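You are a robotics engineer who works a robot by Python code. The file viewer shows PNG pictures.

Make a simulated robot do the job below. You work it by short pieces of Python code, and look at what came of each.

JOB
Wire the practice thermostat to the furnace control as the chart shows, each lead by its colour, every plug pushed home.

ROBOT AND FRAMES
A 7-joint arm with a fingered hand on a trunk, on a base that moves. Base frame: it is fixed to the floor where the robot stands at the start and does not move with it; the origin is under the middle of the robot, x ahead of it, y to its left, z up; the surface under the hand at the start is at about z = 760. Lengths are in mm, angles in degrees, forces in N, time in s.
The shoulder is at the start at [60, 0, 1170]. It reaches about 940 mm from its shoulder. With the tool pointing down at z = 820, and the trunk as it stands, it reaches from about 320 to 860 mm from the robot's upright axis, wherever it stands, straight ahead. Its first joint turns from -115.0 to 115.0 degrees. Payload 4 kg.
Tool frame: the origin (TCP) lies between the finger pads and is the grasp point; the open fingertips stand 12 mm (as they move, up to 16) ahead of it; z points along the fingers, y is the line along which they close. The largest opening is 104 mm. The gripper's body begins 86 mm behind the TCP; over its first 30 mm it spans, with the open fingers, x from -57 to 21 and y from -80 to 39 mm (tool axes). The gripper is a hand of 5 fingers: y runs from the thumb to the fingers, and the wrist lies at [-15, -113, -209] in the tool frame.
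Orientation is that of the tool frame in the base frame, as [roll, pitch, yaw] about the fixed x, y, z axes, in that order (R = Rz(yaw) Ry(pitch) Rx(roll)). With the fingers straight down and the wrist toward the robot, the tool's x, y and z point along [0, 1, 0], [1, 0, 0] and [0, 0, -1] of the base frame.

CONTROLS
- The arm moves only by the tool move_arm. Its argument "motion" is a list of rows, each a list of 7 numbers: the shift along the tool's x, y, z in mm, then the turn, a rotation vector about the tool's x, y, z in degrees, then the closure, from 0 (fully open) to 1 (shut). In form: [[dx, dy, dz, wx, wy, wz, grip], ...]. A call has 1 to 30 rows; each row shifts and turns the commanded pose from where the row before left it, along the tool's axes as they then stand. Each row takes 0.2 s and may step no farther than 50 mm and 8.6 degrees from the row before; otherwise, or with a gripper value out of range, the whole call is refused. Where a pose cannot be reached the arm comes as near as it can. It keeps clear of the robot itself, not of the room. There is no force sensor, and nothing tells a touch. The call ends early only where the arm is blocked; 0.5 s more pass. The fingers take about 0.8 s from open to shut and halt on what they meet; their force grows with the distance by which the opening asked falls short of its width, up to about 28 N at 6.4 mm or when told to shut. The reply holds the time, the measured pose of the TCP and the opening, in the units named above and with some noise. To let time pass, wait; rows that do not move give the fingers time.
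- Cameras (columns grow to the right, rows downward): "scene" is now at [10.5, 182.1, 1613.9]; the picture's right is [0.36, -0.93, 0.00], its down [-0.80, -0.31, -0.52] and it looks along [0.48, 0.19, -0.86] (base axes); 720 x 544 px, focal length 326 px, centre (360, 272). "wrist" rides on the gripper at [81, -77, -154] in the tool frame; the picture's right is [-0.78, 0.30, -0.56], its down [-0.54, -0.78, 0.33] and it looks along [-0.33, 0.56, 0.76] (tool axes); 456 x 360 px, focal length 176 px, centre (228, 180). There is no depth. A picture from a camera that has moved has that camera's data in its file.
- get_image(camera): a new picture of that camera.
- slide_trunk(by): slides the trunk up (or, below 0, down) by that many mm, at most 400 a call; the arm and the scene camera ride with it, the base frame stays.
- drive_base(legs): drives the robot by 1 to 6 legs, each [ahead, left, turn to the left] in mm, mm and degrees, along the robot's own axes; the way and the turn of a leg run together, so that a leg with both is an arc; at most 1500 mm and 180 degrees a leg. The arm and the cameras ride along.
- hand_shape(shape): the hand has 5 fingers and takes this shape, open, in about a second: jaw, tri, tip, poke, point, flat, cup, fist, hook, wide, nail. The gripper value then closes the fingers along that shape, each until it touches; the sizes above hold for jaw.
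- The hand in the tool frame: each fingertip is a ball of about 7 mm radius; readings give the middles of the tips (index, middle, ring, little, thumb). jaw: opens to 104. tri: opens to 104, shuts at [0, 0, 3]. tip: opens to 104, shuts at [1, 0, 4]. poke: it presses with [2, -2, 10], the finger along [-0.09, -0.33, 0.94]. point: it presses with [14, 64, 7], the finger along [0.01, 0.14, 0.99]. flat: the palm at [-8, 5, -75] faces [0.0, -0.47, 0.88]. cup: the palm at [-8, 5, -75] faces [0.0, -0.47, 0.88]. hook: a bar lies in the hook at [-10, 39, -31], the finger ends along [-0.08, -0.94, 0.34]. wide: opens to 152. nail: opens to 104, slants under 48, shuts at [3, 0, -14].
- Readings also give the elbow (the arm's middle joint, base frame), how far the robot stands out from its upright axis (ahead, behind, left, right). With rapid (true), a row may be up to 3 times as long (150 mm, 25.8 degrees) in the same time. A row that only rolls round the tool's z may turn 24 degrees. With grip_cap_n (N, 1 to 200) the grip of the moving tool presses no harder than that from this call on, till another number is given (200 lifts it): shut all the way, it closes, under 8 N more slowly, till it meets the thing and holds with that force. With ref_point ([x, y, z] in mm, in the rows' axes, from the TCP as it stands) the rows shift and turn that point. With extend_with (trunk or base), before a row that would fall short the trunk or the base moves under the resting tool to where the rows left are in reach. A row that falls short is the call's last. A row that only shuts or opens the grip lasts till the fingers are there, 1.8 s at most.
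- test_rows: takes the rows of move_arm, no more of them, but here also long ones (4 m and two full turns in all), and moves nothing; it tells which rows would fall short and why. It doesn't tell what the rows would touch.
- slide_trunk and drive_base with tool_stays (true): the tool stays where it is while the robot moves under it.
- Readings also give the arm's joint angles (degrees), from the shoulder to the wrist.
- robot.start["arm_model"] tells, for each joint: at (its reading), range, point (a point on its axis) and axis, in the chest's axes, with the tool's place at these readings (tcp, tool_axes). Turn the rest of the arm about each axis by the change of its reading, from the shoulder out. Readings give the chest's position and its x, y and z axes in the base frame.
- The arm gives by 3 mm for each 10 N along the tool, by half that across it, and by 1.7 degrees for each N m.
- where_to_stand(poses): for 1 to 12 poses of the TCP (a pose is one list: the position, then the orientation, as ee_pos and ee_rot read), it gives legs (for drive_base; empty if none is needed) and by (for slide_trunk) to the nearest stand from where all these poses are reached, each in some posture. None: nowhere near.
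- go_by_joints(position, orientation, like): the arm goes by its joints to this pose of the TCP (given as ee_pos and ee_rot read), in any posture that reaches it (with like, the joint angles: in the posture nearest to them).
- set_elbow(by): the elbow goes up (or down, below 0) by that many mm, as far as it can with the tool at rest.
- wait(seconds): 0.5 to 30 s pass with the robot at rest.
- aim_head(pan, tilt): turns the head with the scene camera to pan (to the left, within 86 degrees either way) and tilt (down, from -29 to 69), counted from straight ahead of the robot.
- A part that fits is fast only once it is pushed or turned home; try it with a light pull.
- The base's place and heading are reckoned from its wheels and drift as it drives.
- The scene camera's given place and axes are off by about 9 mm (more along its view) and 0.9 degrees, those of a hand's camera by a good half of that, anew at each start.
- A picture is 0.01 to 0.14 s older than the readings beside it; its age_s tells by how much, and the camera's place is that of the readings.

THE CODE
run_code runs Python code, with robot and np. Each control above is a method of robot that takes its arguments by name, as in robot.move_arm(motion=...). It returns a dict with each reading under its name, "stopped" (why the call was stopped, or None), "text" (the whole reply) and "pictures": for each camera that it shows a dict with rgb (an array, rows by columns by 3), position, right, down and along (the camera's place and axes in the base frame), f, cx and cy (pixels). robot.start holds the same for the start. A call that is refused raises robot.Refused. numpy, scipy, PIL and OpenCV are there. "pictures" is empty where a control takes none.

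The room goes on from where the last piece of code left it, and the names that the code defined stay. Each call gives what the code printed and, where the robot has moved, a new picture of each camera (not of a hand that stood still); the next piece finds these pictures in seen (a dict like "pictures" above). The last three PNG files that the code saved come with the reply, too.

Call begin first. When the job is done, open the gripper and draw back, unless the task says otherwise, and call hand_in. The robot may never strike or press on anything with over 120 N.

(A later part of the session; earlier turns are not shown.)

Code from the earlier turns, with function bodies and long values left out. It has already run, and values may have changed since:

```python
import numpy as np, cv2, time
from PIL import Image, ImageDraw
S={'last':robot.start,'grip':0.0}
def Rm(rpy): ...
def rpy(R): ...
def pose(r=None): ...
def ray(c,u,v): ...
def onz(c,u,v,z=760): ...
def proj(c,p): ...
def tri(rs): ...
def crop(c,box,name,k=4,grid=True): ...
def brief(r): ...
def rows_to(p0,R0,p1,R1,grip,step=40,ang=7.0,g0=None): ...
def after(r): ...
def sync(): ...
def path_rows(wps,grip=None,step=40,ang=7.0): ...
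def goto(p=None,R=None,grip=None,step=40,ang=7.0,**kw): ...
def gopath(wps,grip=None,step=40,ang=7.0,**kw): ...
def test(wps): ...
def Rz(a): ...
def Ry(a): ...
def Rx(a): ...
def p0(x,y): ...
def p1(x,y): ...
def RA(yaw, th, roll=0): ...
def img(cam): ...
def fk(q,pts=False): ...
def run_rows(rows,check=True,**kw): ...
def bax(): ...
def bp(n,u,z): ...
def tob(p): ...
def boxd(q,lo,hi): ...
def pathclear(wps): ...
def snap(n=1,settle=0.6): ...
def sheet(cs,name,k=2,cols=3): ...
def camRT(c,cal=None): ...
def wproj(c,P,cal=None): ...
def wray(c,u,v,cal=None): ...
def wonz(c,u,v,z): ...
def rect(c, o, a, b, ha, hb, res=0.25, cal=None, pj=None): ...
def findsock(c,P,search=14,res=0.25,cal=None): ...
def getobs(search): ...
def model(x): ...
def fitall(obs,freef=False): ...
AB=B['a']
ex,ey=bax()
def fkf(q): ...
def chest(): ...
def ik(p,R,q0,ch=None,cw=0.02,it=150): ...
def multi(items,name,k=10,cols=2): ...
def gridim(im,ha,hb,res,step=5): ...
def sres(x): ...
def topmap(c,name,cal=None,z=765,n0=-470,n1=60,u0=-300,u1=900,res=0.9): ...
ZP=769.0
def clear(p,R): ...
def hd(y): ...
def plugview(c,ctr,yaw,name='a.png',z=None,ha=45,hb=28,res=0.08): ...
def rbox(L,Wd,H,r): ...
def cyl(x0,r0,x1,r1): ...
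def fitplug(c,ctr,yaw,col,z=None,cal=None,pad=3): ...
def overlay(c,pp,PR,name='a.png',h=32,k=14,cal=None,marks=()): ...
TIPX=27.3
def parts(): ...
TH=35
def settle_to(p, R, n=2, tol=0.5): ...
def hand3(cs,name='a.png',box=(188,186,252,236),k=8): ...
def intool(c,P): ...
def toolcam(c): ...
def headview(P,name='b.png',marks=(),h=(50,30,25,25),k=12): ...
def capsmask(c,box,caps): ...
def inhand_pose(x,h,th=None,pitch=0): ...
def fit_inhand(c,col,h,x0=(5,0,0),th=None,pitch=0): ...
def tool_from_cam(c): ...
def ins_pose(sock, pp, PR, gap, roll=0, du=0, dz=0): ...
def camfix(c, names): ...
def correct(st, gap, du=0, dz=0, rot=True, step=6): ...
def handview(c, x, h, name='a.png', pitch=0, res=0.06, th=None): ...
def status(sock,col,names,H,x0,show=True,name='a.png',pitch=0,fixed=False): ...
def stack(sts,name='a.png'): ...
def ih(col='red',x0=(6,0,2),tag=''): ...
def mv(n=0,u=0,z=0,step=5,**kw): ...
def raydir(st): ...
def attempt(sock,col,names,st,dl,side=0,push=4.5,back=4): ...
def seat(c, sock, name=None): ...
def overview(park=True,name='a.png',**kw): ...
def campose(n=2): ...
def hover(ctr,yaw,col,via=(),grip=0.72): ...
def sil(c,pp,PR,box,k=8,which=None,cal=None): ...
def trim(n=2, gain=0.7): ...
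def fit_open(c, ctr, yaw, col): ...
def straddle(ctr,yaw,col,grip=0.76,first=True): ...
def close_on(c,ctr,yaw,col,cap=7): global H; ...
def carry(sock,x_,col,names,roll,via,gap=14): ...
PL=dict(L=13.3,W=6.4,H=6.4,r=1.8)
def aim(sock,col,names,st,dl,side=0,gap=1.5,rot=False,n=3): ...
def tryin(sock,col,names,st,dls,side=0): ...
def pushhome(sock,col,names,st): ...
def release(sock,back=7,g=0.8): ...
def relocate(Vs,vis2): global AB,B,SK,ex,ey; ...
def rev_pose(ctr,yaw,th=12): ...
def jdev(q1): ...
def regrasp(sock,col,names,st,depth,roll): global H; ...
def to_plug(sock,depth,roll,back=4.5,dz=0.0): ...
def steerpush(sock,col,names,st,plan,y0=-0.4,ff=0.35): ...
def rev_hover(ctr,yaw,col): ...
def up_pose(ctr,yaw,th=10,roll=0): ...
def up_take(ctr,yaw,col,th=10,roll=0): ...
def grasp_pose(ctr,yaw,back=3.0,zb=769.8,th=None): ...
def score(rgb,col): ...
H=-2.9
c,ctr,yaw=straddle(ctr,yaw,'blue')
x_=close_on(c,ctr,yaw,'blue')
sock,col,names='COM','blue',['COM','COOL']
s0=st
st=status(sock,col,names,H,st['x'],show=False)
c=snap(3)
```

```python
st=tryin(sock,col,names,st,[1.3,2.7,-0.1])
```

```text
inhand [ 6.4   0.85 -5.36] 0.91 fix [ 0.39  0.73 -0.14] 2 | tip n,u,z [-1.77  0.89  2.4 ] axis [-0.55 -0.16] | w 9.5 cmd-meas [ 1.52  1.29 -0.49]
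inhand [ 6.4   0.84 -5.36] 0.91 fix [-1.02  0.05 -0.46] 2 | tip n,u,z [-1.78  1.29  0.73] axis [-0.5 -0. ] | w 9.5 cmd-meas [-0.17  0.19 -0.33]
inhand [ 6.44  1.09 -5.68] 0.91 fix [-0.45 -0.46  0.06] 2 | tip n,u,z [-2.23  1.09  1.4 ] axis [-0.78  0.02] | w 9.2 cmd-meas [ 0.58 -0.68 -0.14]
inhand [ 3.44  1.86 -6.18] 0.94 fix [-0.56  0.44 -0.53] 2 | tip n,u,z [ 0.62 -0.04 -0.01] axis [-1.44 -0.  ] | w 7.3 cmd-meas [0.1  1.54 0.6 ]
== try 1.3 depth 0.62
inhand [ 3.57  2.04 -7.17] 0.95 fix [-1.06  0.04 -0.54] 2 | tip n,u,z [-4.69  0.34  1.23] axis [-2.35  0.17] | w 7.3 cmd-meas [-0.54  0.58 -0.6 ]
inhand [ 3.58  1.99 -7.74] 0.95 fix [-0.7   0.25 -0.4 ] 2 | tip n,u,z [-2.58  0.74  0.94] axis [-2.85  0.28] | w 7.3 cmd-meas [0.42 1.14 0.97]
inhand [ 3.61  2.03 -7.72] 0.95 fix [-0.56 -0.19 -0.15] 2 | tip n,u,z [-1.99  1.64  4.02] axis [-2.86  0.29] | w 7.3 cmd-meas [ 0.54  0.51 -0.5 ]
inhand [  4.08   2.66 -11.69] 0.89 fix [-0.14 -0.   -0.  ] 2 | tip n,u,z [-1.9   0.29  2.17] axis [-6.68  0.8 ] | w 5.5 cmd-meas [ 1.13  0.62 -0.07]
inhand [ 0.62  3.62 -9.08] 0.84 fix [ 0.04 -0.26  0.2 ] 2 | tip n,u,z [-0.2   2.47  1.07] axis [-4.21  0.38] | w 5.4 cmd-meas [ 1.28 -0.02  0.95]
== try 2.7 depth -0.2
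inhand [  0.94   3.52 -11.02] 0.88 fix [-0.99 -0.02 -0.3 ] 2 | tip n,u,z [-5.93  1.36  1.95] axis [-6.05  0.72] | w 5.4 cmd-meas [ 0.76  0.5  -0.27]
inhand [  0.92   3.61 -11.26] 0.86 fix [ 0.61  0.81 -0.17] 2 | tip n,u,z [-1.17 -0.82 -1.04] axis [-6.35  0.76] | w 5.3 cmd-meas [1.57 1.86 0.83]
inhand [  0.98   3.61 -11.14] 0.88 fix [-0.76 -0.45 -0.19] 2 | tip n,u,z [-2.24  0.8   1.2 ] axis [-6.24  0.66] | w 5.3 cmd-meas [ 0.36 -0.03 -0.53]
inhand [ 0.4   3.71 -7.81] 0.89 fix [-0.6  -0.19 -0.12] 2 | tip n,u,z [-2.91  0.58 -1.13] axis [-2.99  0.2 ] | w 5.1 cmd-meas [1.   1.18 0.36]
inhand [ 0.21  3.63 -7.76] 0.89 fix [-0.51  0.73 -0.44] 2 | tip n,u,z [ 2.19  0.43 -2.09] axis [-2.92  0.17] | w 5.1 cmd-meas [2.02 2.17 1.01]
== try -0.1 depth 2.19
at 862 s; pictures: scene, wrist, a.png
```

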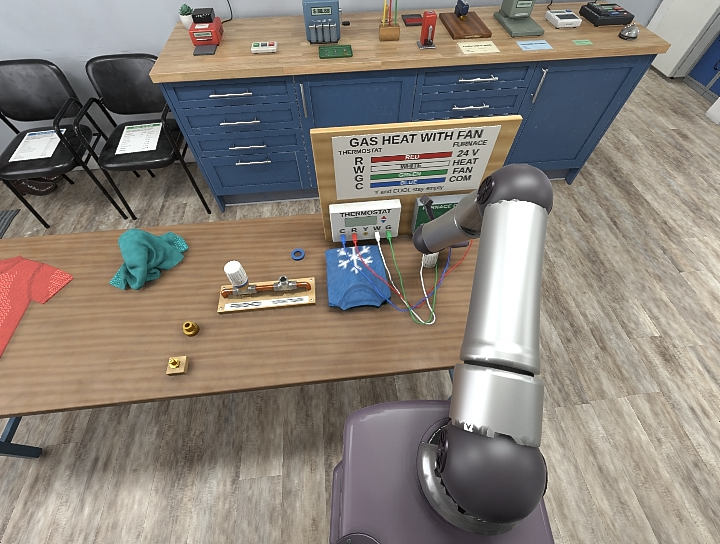

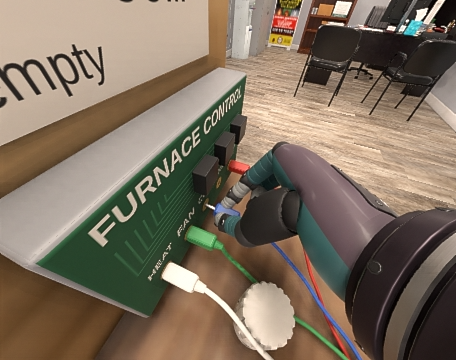

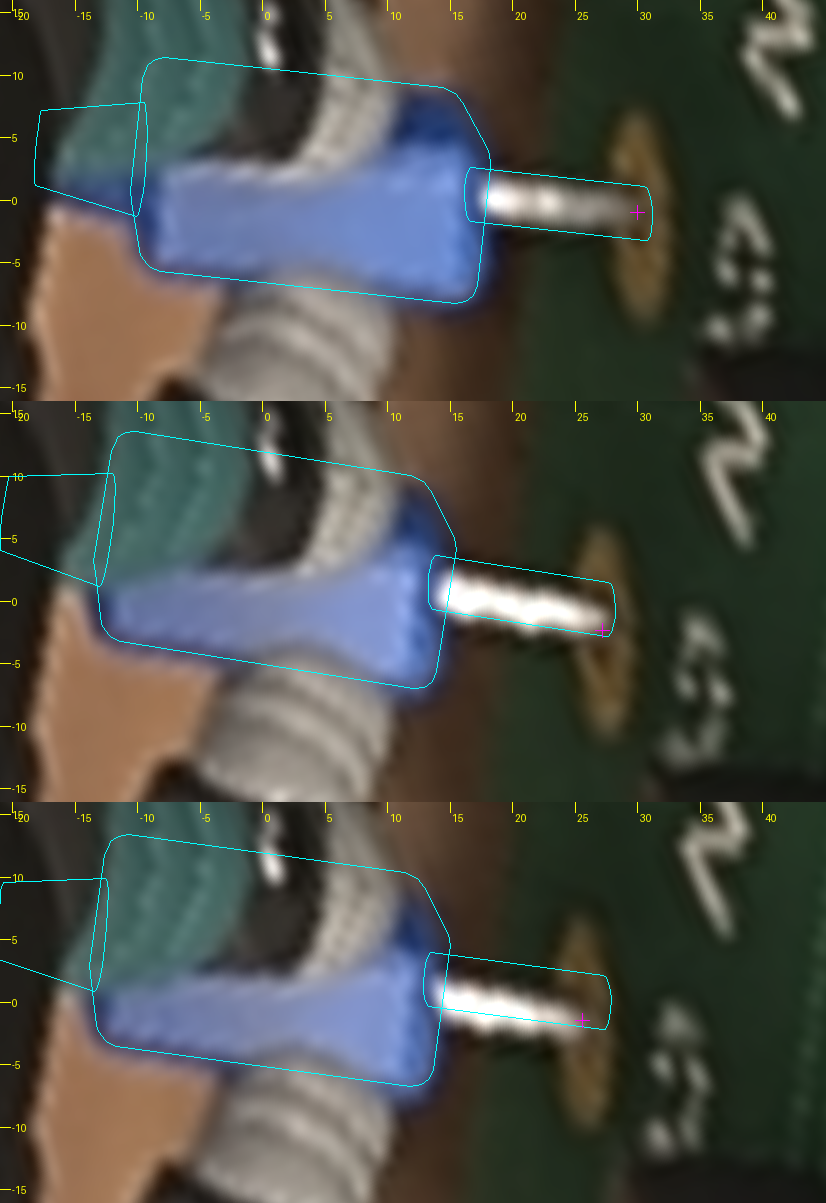

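```python
c=snap(4); Image.fromarray(cv2.resize(c['rgb'][170:250,180:280].astype(np.uint8),None,fx=10,fy=10,interpolation=cv2.INTER_CUBIC)).save('b.png')
print(PL, c['tips'], tob(S['cmd'][0]))
```

```text
{'L': 13.3, 'W': 6.4, 'H': 6.4, 'r': 1.8} [[  0.9   7.    3.8]
 [ -7.6  -3.7 -53.6]
 [-25.6  -4.8 -60.8]
 [-35.8  -6.5 -67.6]
 [  1.2 -10.3   3.3]] [ -22.52 -129.78  828.26]
at 863 s; pictures: scene, wrist, b.png
```

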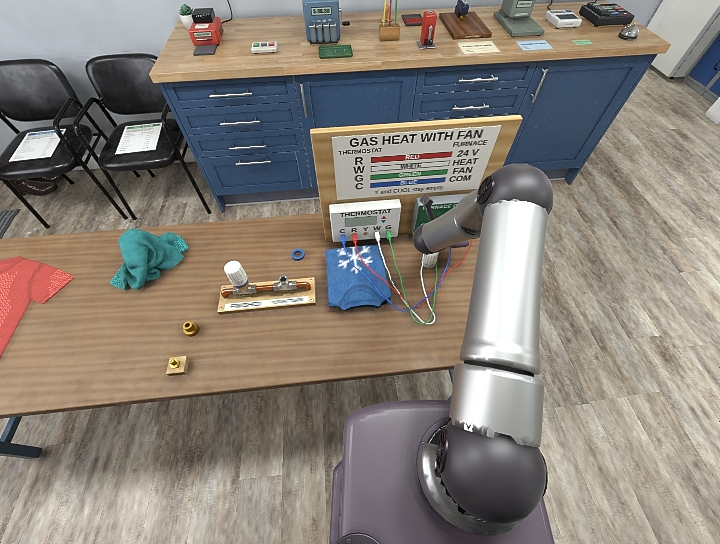

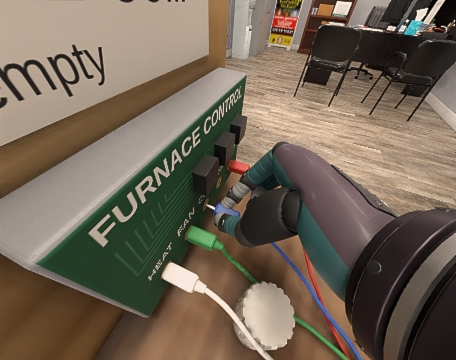

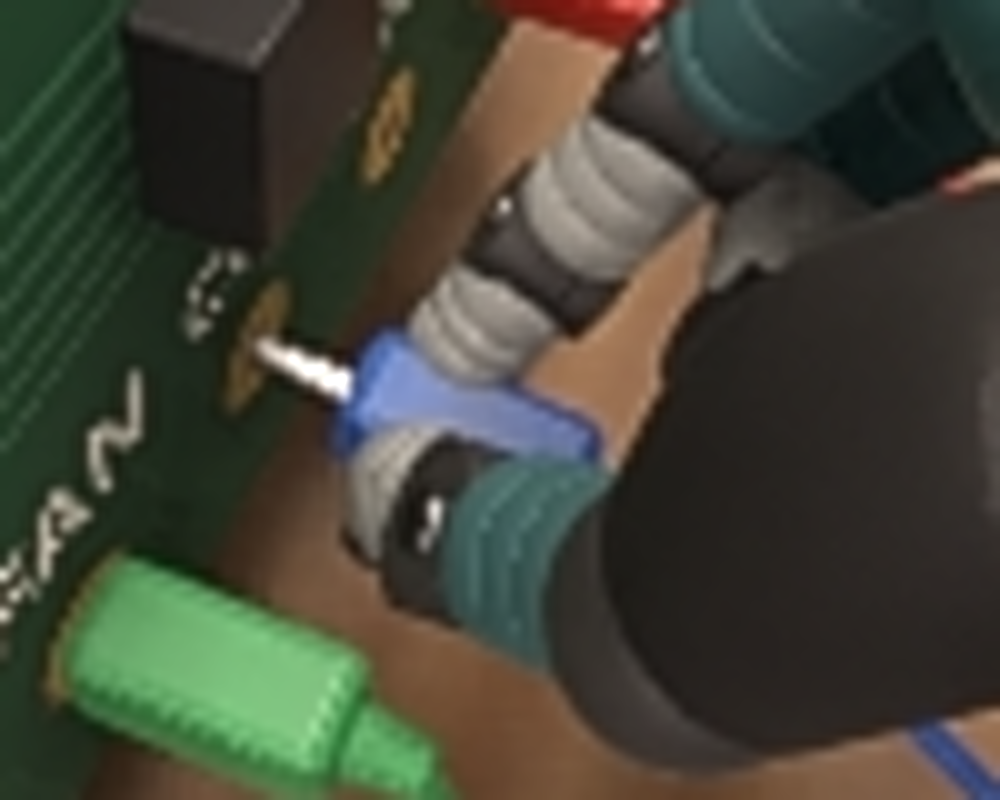

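```python
p0,R0=S['cmd']
v=[(p0-ex*16,R0),(bp(-62,-158,803),RA(AB,35,-5)),(bp(-120,-180,794),RA(-8,35)),(bp(-195,-172,790),RA(-25,35))]
pc=pathclear(v); t=test(v)['text'].split('\n')[0]; print(pc,t)
assert t.startswith('every') and min(pc.values())>=4
gopath(v[:1],step=4); gopath(v[1:],step=12,ang=3); brief(S['last'])
c=snap(3); Image.fromarray(cv2.resize(c['rgb'][170:250,180:280].astype(np.uint8),None,fx=10,fy=10,interpolation=cv2.INTER_CUBIC)).save('b.png')
```

```text
{'board': 45, 'units': 18, 'shirt': 119, 'cap': 12, 'valve': 298, 'vhead': 434, 'cloth': 677, 'pipe': 285, 'brass': 596, 'table': 16} every row is in reach
t 869.0 pos [545.6, -157.1, 789.9] rot [179.9, -35.1, -24.7] w 3.8 stop None 
  J [18.9, 71.3, 19.5, 96.0, 75.5, -62.1, 26.4] elbow [364.9, -85.5, 1276.2]
at 870 s; pictures: scene, wrist, b.png
```

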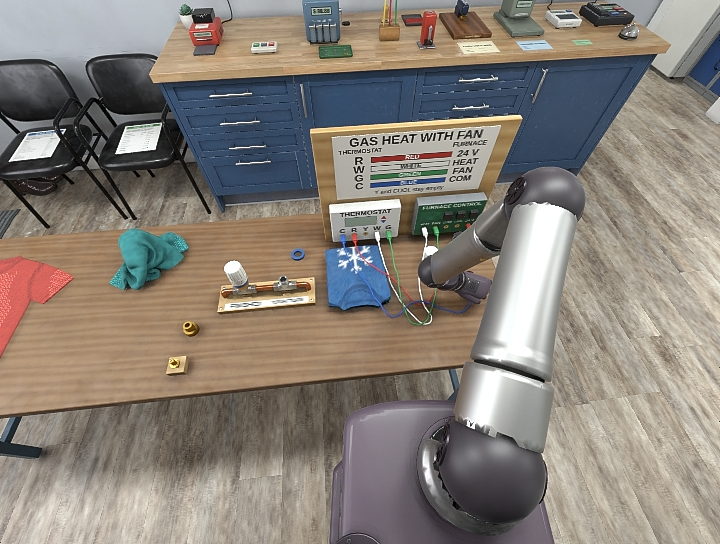

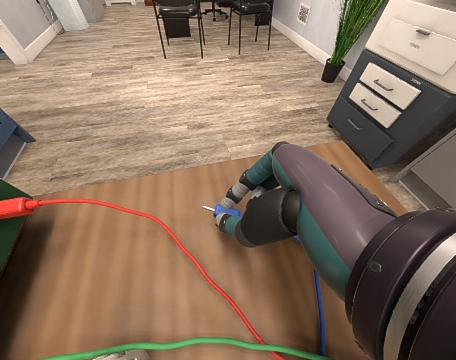

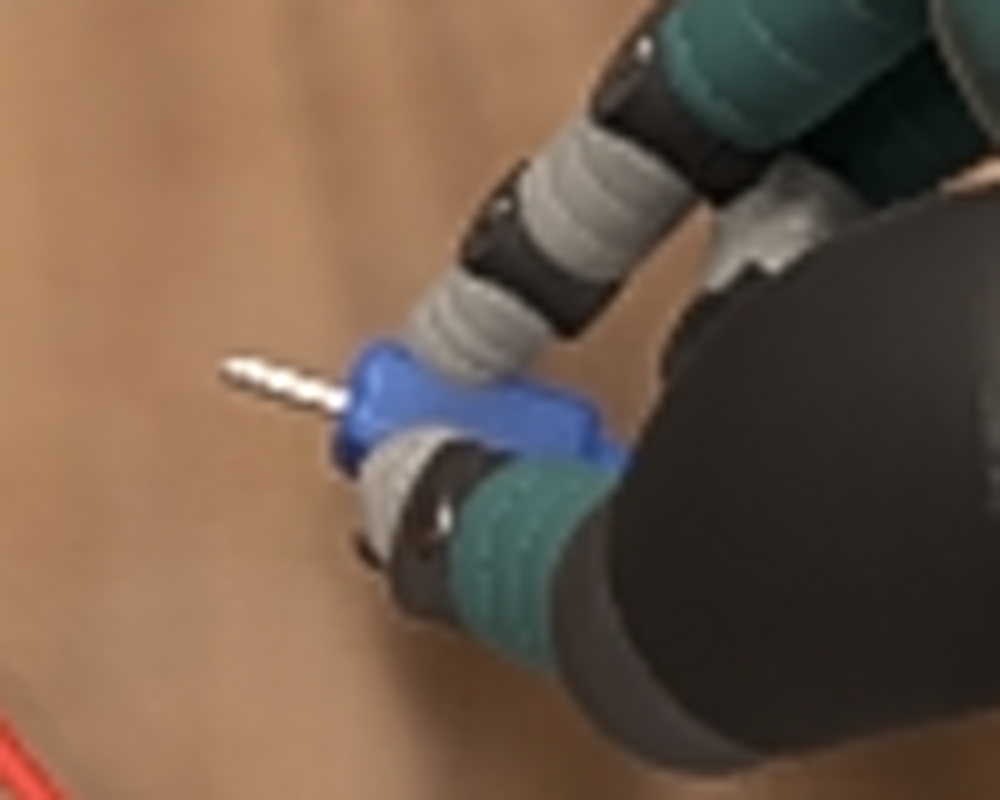

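```python
mv(0,0,-10,step=3); robot.wait(seconds=0.5); print(robot.wait(seconds=0.5)['width'])
run_rows([[0,0,0,0,0,0,0.72]],check=False); robot.wait(seconds=0.5)
goto(S['cmd'][0]+[0,0,18],step=8); goto(S['cmd'][0]-hd(-25)*22+hd(65)*6,step=12)
c=snap(3); ctr,yaw,sc=fitplug(c,bp(-195,-172,ZP),-25,'blue'); print(ctr,tob(ctr),yaw,sc)
overlay(c,ctr,Rz(yaw),h=50,k=7)
```

```text
3.8
[ 551.03 -167.73  769.  ] [-190.74 -184.27  769.  ] -16.393642588044553 0.9139193204883641
at 877 s; pictures: scene, wrist, a.png
```

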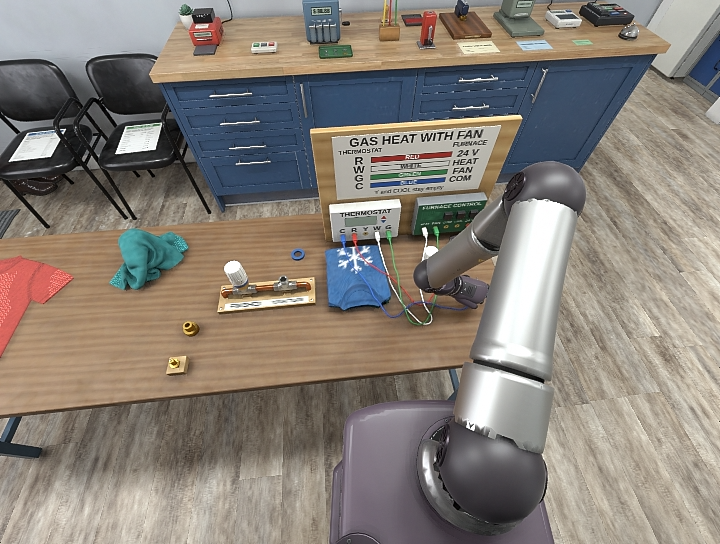

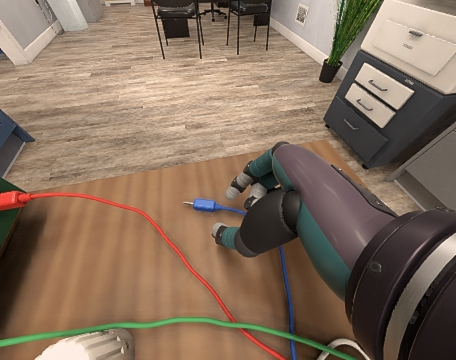

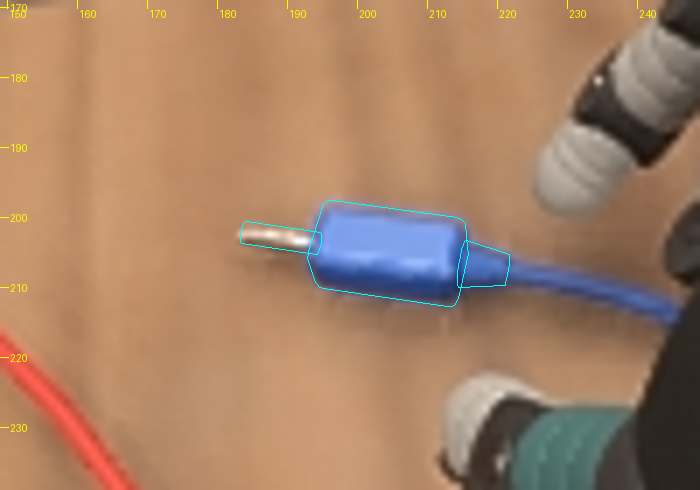

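```python
gp,gR=grasp_pose(ctr,yaw); print(pathclear([(gp+[0,0,22],gR),(gp,gR)])); trim()
c,ctr,yaw=straddle(ctr,yaw,'blue'); brief(S['last'])
print(TIPX,TH); tc=toolcam(c); print(RA(0,TH)@camRT(tc)[1])
```

```text
{'board': 182, 'units': 156, 'shirt': 119, 'cap': 85, 'valve': 300, 'vhead': 436, 'cloth': 685, 'pipe': 288, 'brass': 593, 'table': -2}
plug [ 550.6  -169.58  769.01] -16.4 0.92 hand off [-0.69 -1.93  1.56]
t 878.9 pos [546.1, -166.7, 779.5] rot [179.7, -34.9, -16.4] w 23.1 stop None 
  J [20.1, 71.5, 16.3, 98.5, 65.3, -57.3, 28.1] elbow [360.9, -90.9, 1277.4]
27.3 35
[-22.94  79.83 171.36]
at 879 s; pictures: scene, wrist, a.png
```

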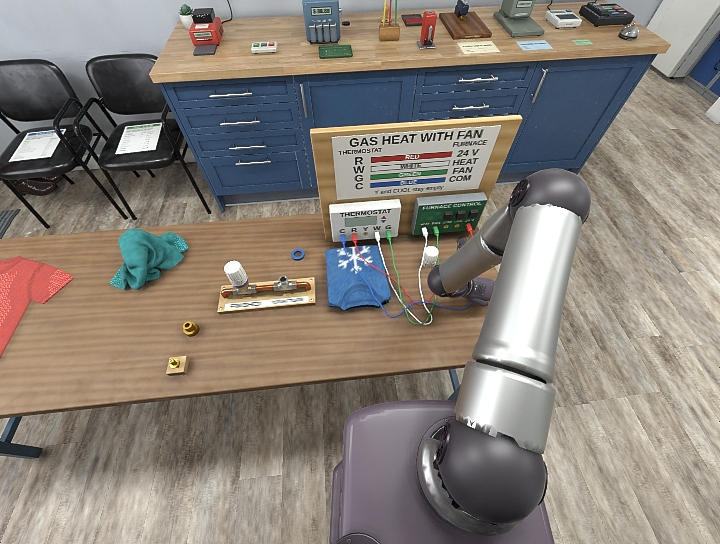

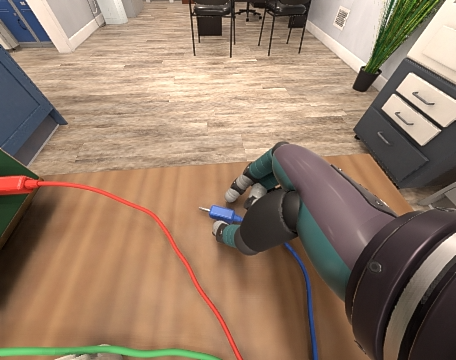

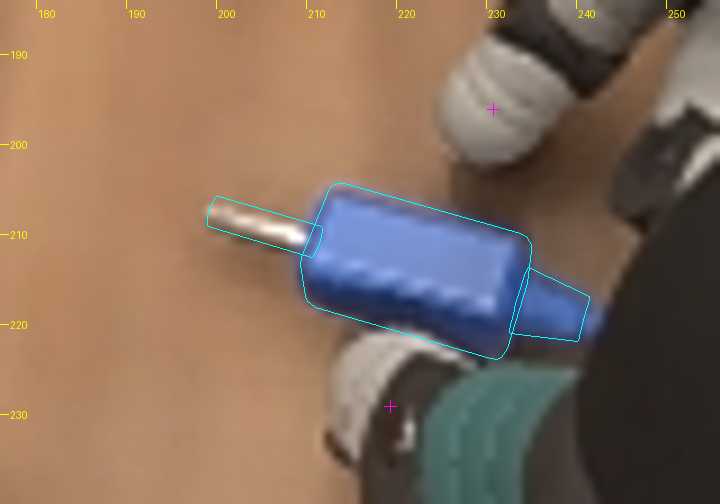

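```python
p,R=tool_from_cam(c); gp,gR=grasp_pose(ctr,yaw,zb=769.2)
d=gp-p; pc=S['cmd'][0]; dz=gp[2]-(p[2]+c['ee'][0][2]+pc[2])/3
goto(pc+[d[0],d[1],0],gR); goto(S['cmd'][0]+[0,0,dz],step=3.5); g0=snap(2,0.5)
print('z before closing',tool_from_cam(g0)[0][2],g0['ee'][0][2],S['cmd'][0][2],'want',gp[2]); print(g0['tips'][0],g0['tips'][4])
pp_,RR_=tool_from_cam(g0); print('balls',pp_+RR_@g0['tips'][0],pp_+RR_@g0['tips'][4])
run_rows([[0,0,0,0,0,0,1.0]],grip_cap_n=10); gA=snap(4,0.8)
zs=[tool_from_cam(g0)[0][2],g0['ee'][0][2],S['cmd'][0][2]]; H=ZP-np.mean(zs)
xA,sc=fit_inhand(gA,col,H,(5,0,0)); print('H',H,'closed',xA,sc,S['last']['width'],gA['tips'][0],gA['tips'][4])
goto(S['cmd'][0]+[0,0,6],step=3); gB=snap(4,0.5); xB,sc=fit_inhand(gB,col,H,xA); print('6 up',xB,sc,S['last']['width'],gB['tips'][0],gB['tips'][4])
goto(S['cmd'][0]+[0,0,29],step=6); gC=snap(4,0.5); xC,sc=fit_inhand(gC,col,H,xB); print('35 up',xC,sc,S['last']['width'],gC['tips'][0],gC['tips'][4])
Image.fromarray(np.vstack([np.array(handview(g_,x__,H,None,res=0.08)) for g_,x__ in [(gA,xA),(gB,xB),(gC,xC)]])).save('a.png')
```

```text
z before closing 773.646880487464 773.0 771.2204998571082 want 771.780243936836
[-0.3 20.1  4. ] [  0.2 -20.8   3.3]
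balls [ 543.95 -185.9   770.24] [ 555.58 -146.69  771.03]
H -3.622460114857404 closed [5.27 1.65 4.94] 0.9047952035799928 9.9 [ 0.6 10.8  3.7] [  0.6 -13.9   3. ]
6 up [5.02 2.09 4.2 ] 0.895645079084411 9.5 [ 0.6 10.8  3.7] [ -0.8 -14.    2.8]
35 up [4.92 2.31 0.46] 0.9122352033739566 10.3 [ 0.6 10.8  3.7] [  0.8 -13.8   2.4]
at 886 s; pictures: scene, wrist, a.png
```

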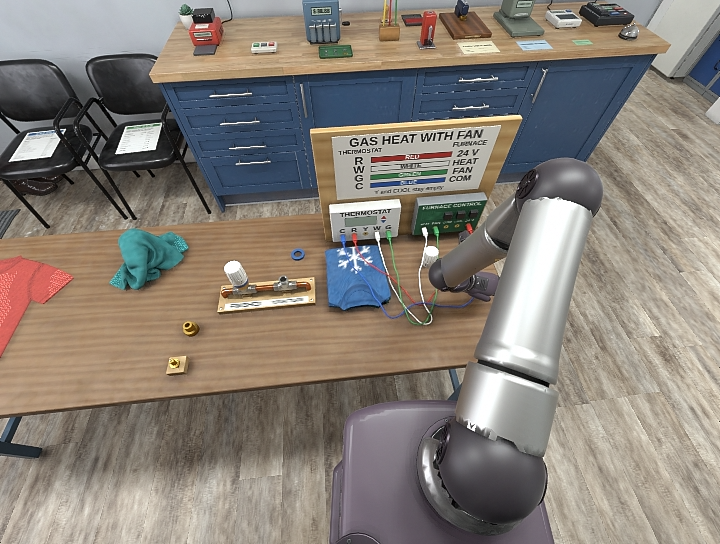

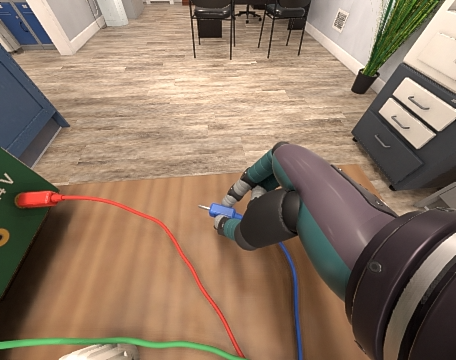

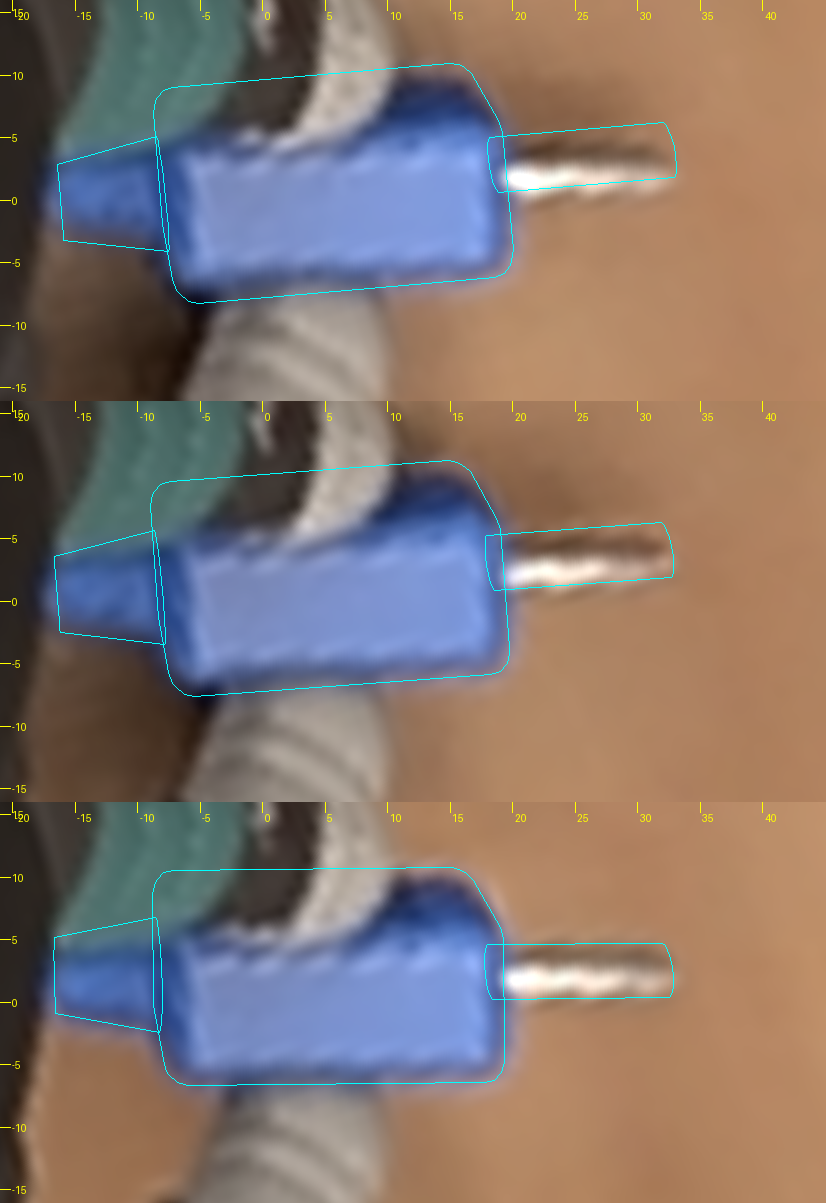

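```python
st=carry('COM',xC,'blue',['COM','COOL'],roll=-8,via=[(bp(-140,-180,850),RA(-3,35,-3)),(bp(-80,-155,860),RA(AB,35,-5))],gap=9)
Image.fromarray(np.vstack([np.array(handview(g_,x__,H,None,res=0.08)) for g_,x__ in [(gA,xA),(gC,xC),(st['c'],st['x'])]])).save('a.png')
print(st['c']['tips'][[0,4]])
```

```text
{'board': 57, 'units': 30, 'shirt': 132, 'cap': 23, 'valve': 297, 'vhead': 423, 'cloth': 666, 'pipe': 275, 'brass': 593, 'table': 40} every row is in reach
t 889.6 pos [693.7, -100.0, 828.9] rot [170.6, -34.6, 11.2] w 10.3 stop None 
  J [11.6, 71.9, 16.5, 81.6, 63.0, -51.4, 5.1] elbow [377.1, -43.5, 1277.5]
inhand [ 5.32  2.14 -2.24] 0.92 fix [ 0.14 -0.53  0.37] 2 | tip n,u,z [-8.32 -2.78  0.13] axis [-2.79  0.35] | w 10.3 cmd-meas [-0.23  0.75  0.44]
[[  0.6  10.8   3.7]
 [  0.8 -13.8   2.4]]
at 890 s; pictures: scene, wrist, a.png
```

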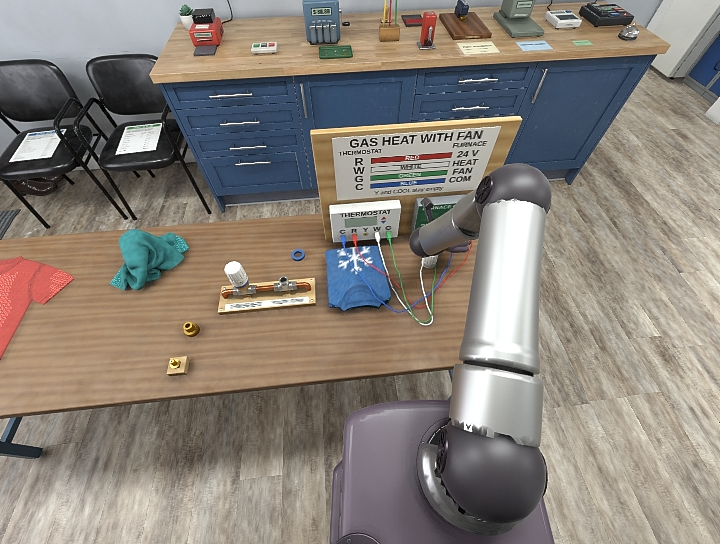

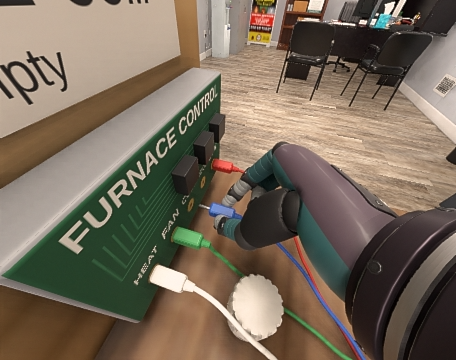

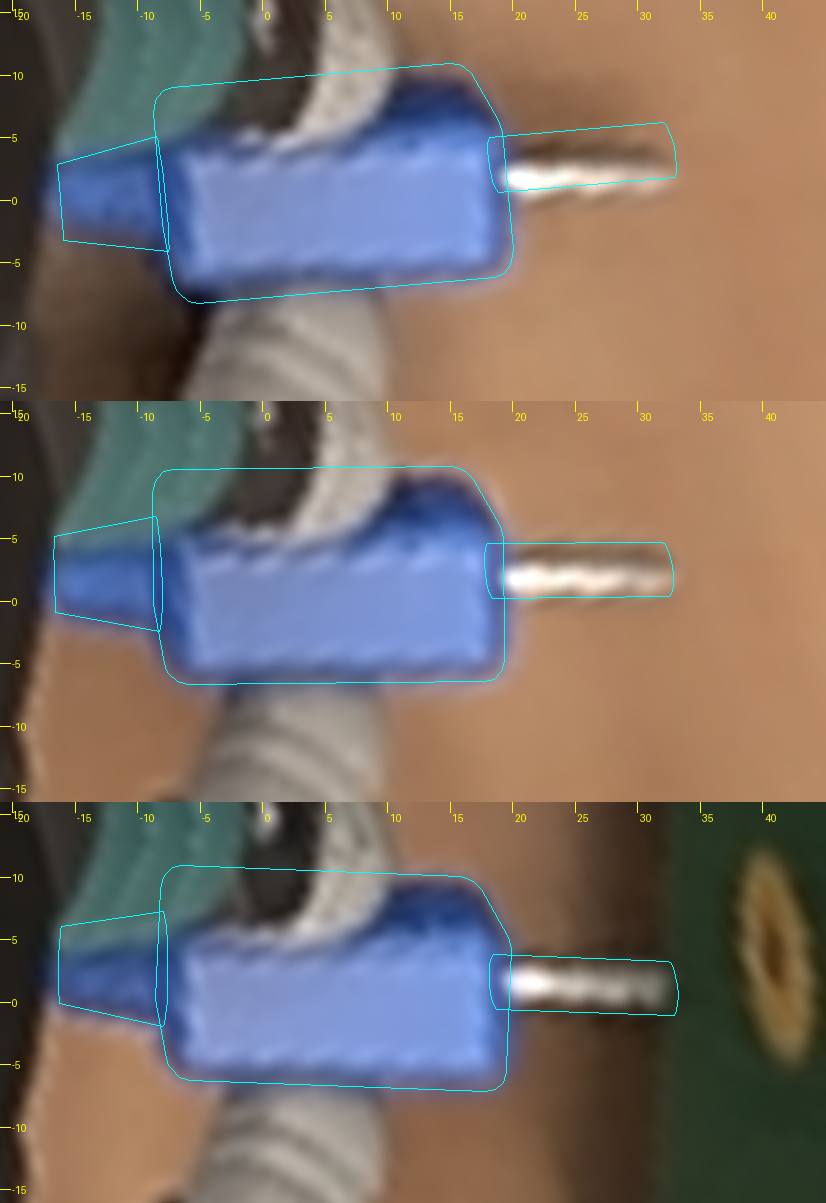

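```python
st=aim(sock,col,names,st,1.0,gap=5,rot=True,n=1)
st=aim(sock,col,names,st,1.0,gap=1.5,n=4); s0=st
mv(2.8-st['err'][0],step=1.2); st=status(sock,col,names,H,st['x'],show=False)
stack([s0,st])
```

```text
inhand [ 5.41  2.06 -2.78] 0.91 fix [-1.28 -0.14 -0.6 ] 2 | tip n,u,z [-5.08  0.63  0.98] axis [-0.83 -0.08] | w 10.3 cmd-meas [-1.43  0.7  -0.71]
inhand [ 5.45  2.06 -2.95] 0.92 fix [-0.84 -0.01 -0.46] 2 | tip n,u,z [-1.44  0.8   0.61] axis [-0.99 -0.1 ] | w 10.3 cmd-meas [-1.    0.43 -0.34]
inhand [ 5.3   1.56 -5.67] 0.91 fix [-0.39  0.27 -0.26] 2 | tip n,u,z [ 1.75 -0.07  1.63] axis [-3.59  0.26] | w 10.3 cmd-meas [ 0.35 -0.2  -0.91]
at 895 s; pictures: scene, wrist, a.png
```

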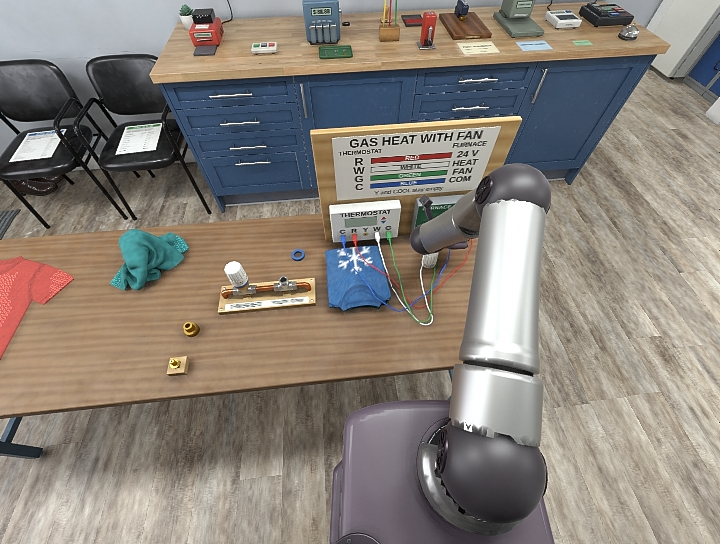

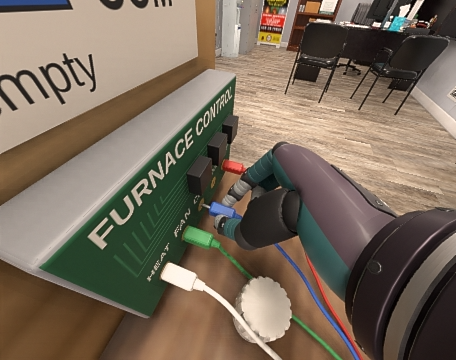

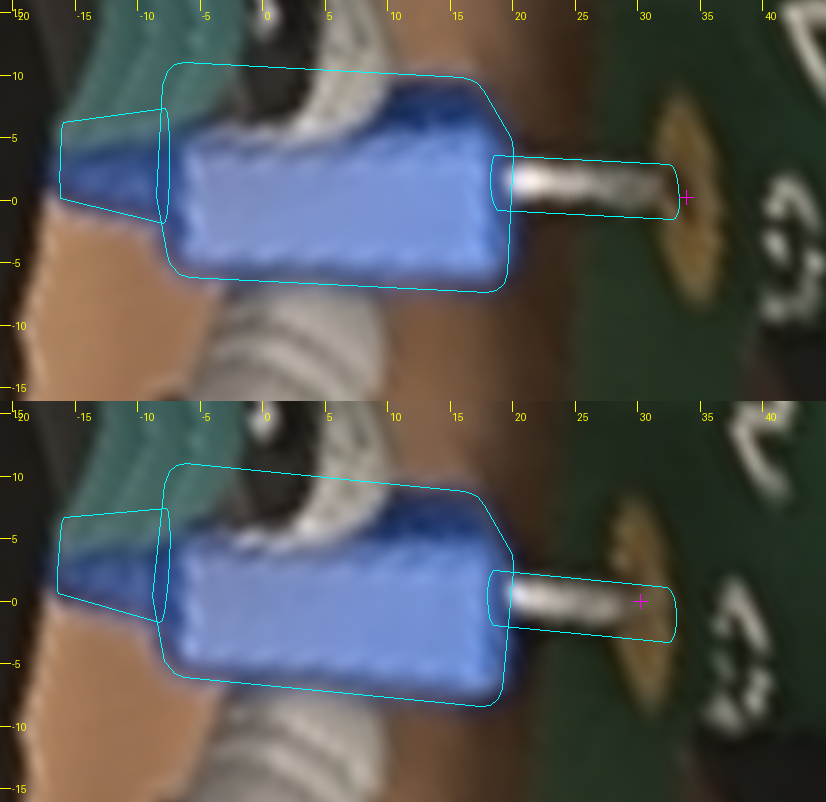

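```python
S['pushed']=np.zeros(2); st=steerpush(sock,col,names,st,[(1.5,12),(2,14),(2.5,16)],y0=-0.4,ff=0.15)
```

```text
inhand [ 4.41  1.56 -2.55] 0.94 fix [ 0.   -0.08  0.26] 2 | tip n,u,z [ 2.91 -0.15  1.39] axis [-0.63 -0.17] | w 9.2 cmd-meas [ 0.2   0.27 -0.35]
inhand [ 4.19  1.13 -3.02] 0.93 fix [-0.3   0.45 -0.38] 1 | tip n,u,z [ 4.31 -1.21 -0.3 ] axis [-1.21 -0.03] | w 9.2 cmd-meas [0.34 1.41 0.83]
inhand [ 4.43  1.39 -1.08] 0.94 fix [ 0.02  0.35 -0.19] 1 | tip n,u,z [5.74 0.36 1.61] axis [ 0.69 -0.38] | w 8.4 cmd-meas [ 1.96  0.99 -1.1 ]
pushed [ 6.   -0.21]
at 900 s; pictures: scene, wrist, a.png
```

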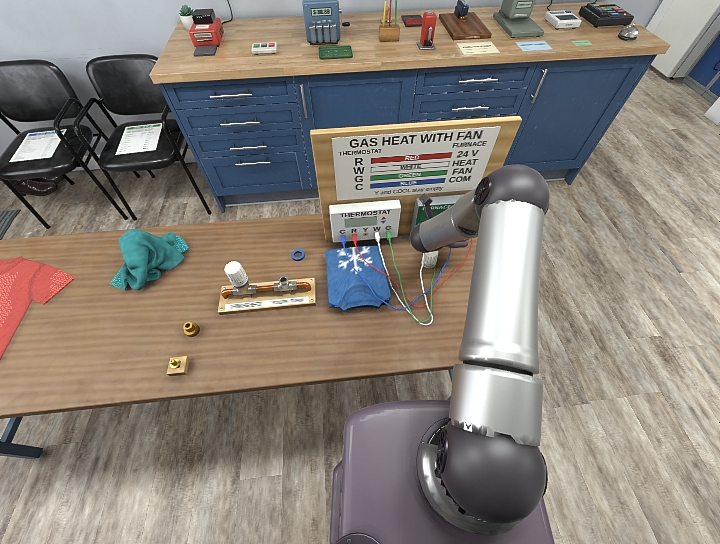

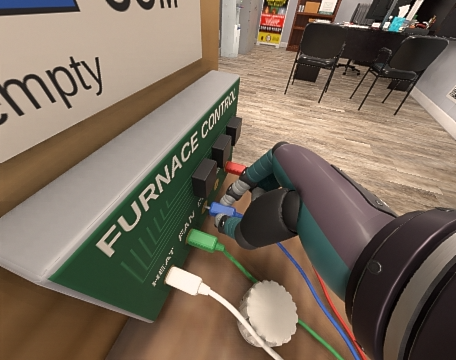

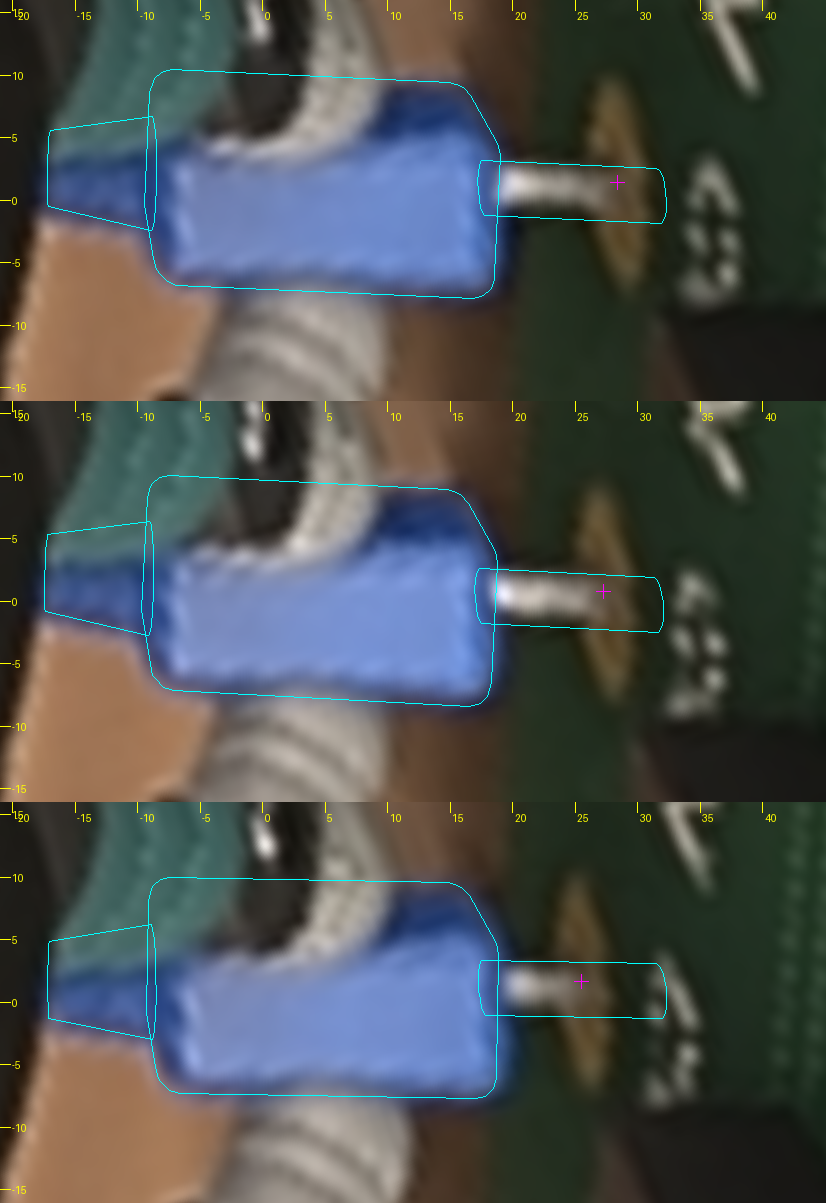

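```python
mv(0,0,-0.7,step=1,check=False)
st=steerpush(sock,col,names,st,[(2.5,19),(2.5,22),(2.5,24)],y0=-0.4,ff=0.25)
```

```text
inhand [ 4.05  1.48 -4.4 ] 0.94 fix [-1.27 -0.09 -0.42] 1 | tip n,u,z [ 6.96 -0.62  0.21] axis [-2.45  0.07] | w 7.9 cmd-meas [ 1.5   1.24 -0.43]
inhand [ 3.35  1.4  -4.44] 0.92 fix [0.55 0.04 0.17] 1 | tip n,u,z [7.29 0.17 1.61] axis [-2.58 -0.  ] | w 7.7 cmd-meas [ 4.8   0.22 -1.25]
inhand [ 3.12  1.26 -3.38] 0.88 fix [ 0.29 -0.29  0.27] 1 | tip n,u,z [ 8.29 -0.56  0.63] axis [-1.19  0.09] | w 7.7 cmd-meas [ 5.81  1.15 -0.1 ]
pushed [13.5   0.72]
at 906 s; pictures: scene, wrist, a.png
```

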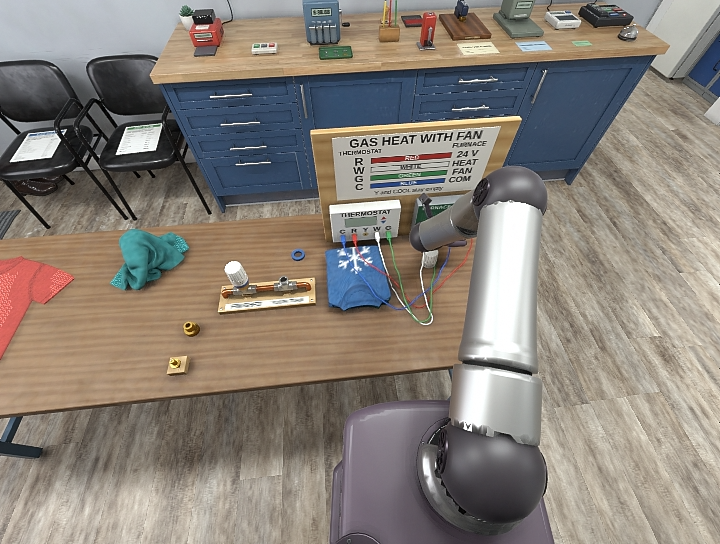

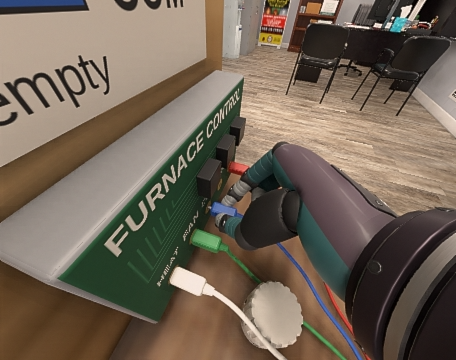

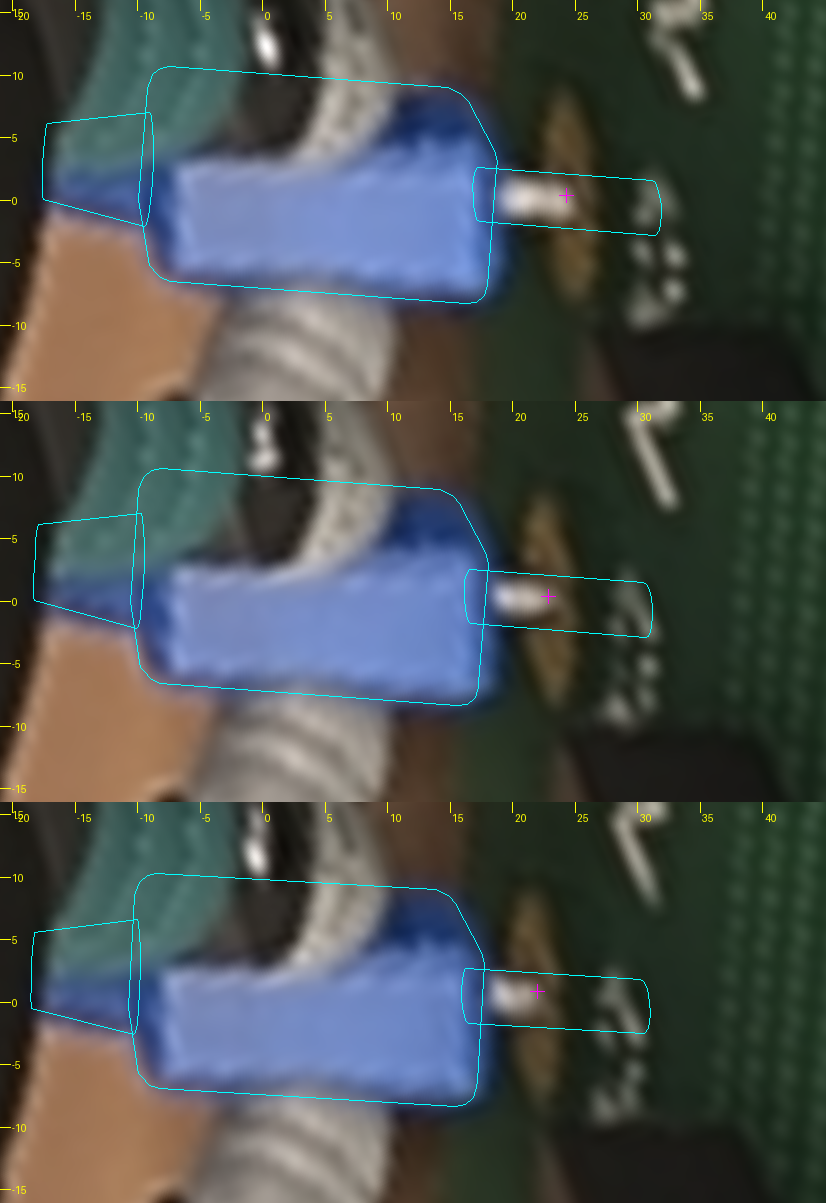

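```python
st=steerpush(sock,col,names,st,[(2.0,26),(2.0,28)],y0=-1.0,ff=0.25)
```

```text
inhand [ 3.54  1.49 -2.85] 0.85 fix [0. 0. 0.] 0 | tip n,u,z [11.61  0.51  1.51] axis [-0.68  0.08] | w 7.3 cmd-meas [ 4.64  1.33 -1.29]
inhand [ 3.4   1.49 -3.34] 0.84 fix [0. 0. 0.] 0 | tip n,u,z [12.34  1.09  0.84] axis [-1.35  0.12] | w 7.7 cmd-meas [ 5.77  0.99 -0.6 ]
pushed [17.5   1.76]
at 909 s; pictures: scene, wrist, a.png
```

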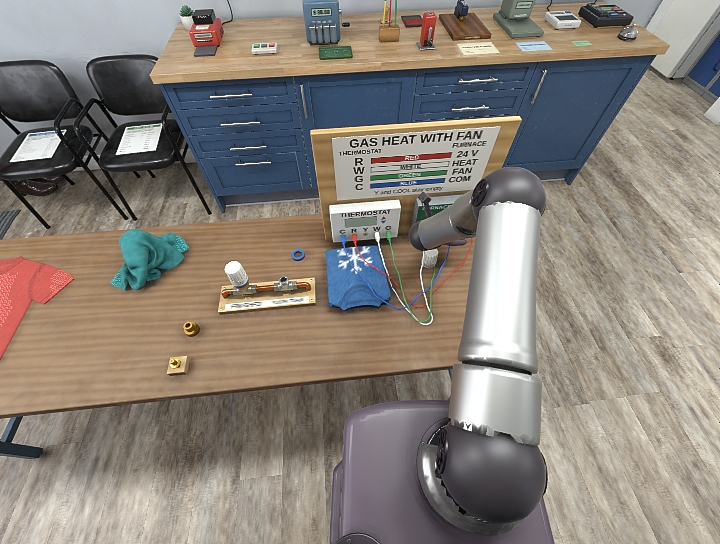

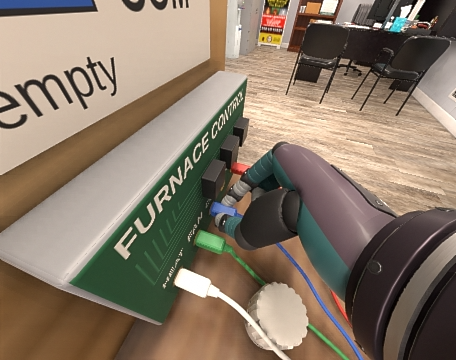

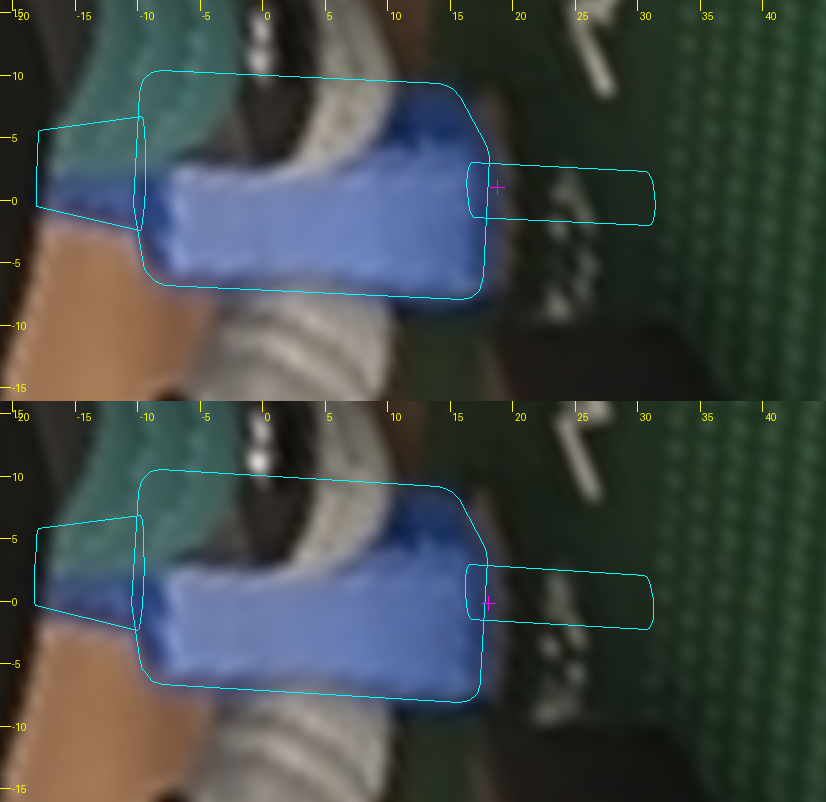

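```python
s0=st; st=steerpush(sock,col,names,st,[(2.0,28)],y0=-1.0,ff=0.2); stack([s0,st])
```

```text
inhand [ 2.97  1.49 -3.23] 0.85 fix [0. 0. 0.] 0 | tip n,u,z [13.09  0.87  1.1 ] axis [-1.2  -0.01] | w 7.7 cmd-meas [ 6.59  1.58 -0.93]
pushed [19.5   2.06]
at 911 s; pictures: scene, wrist, a.png
```

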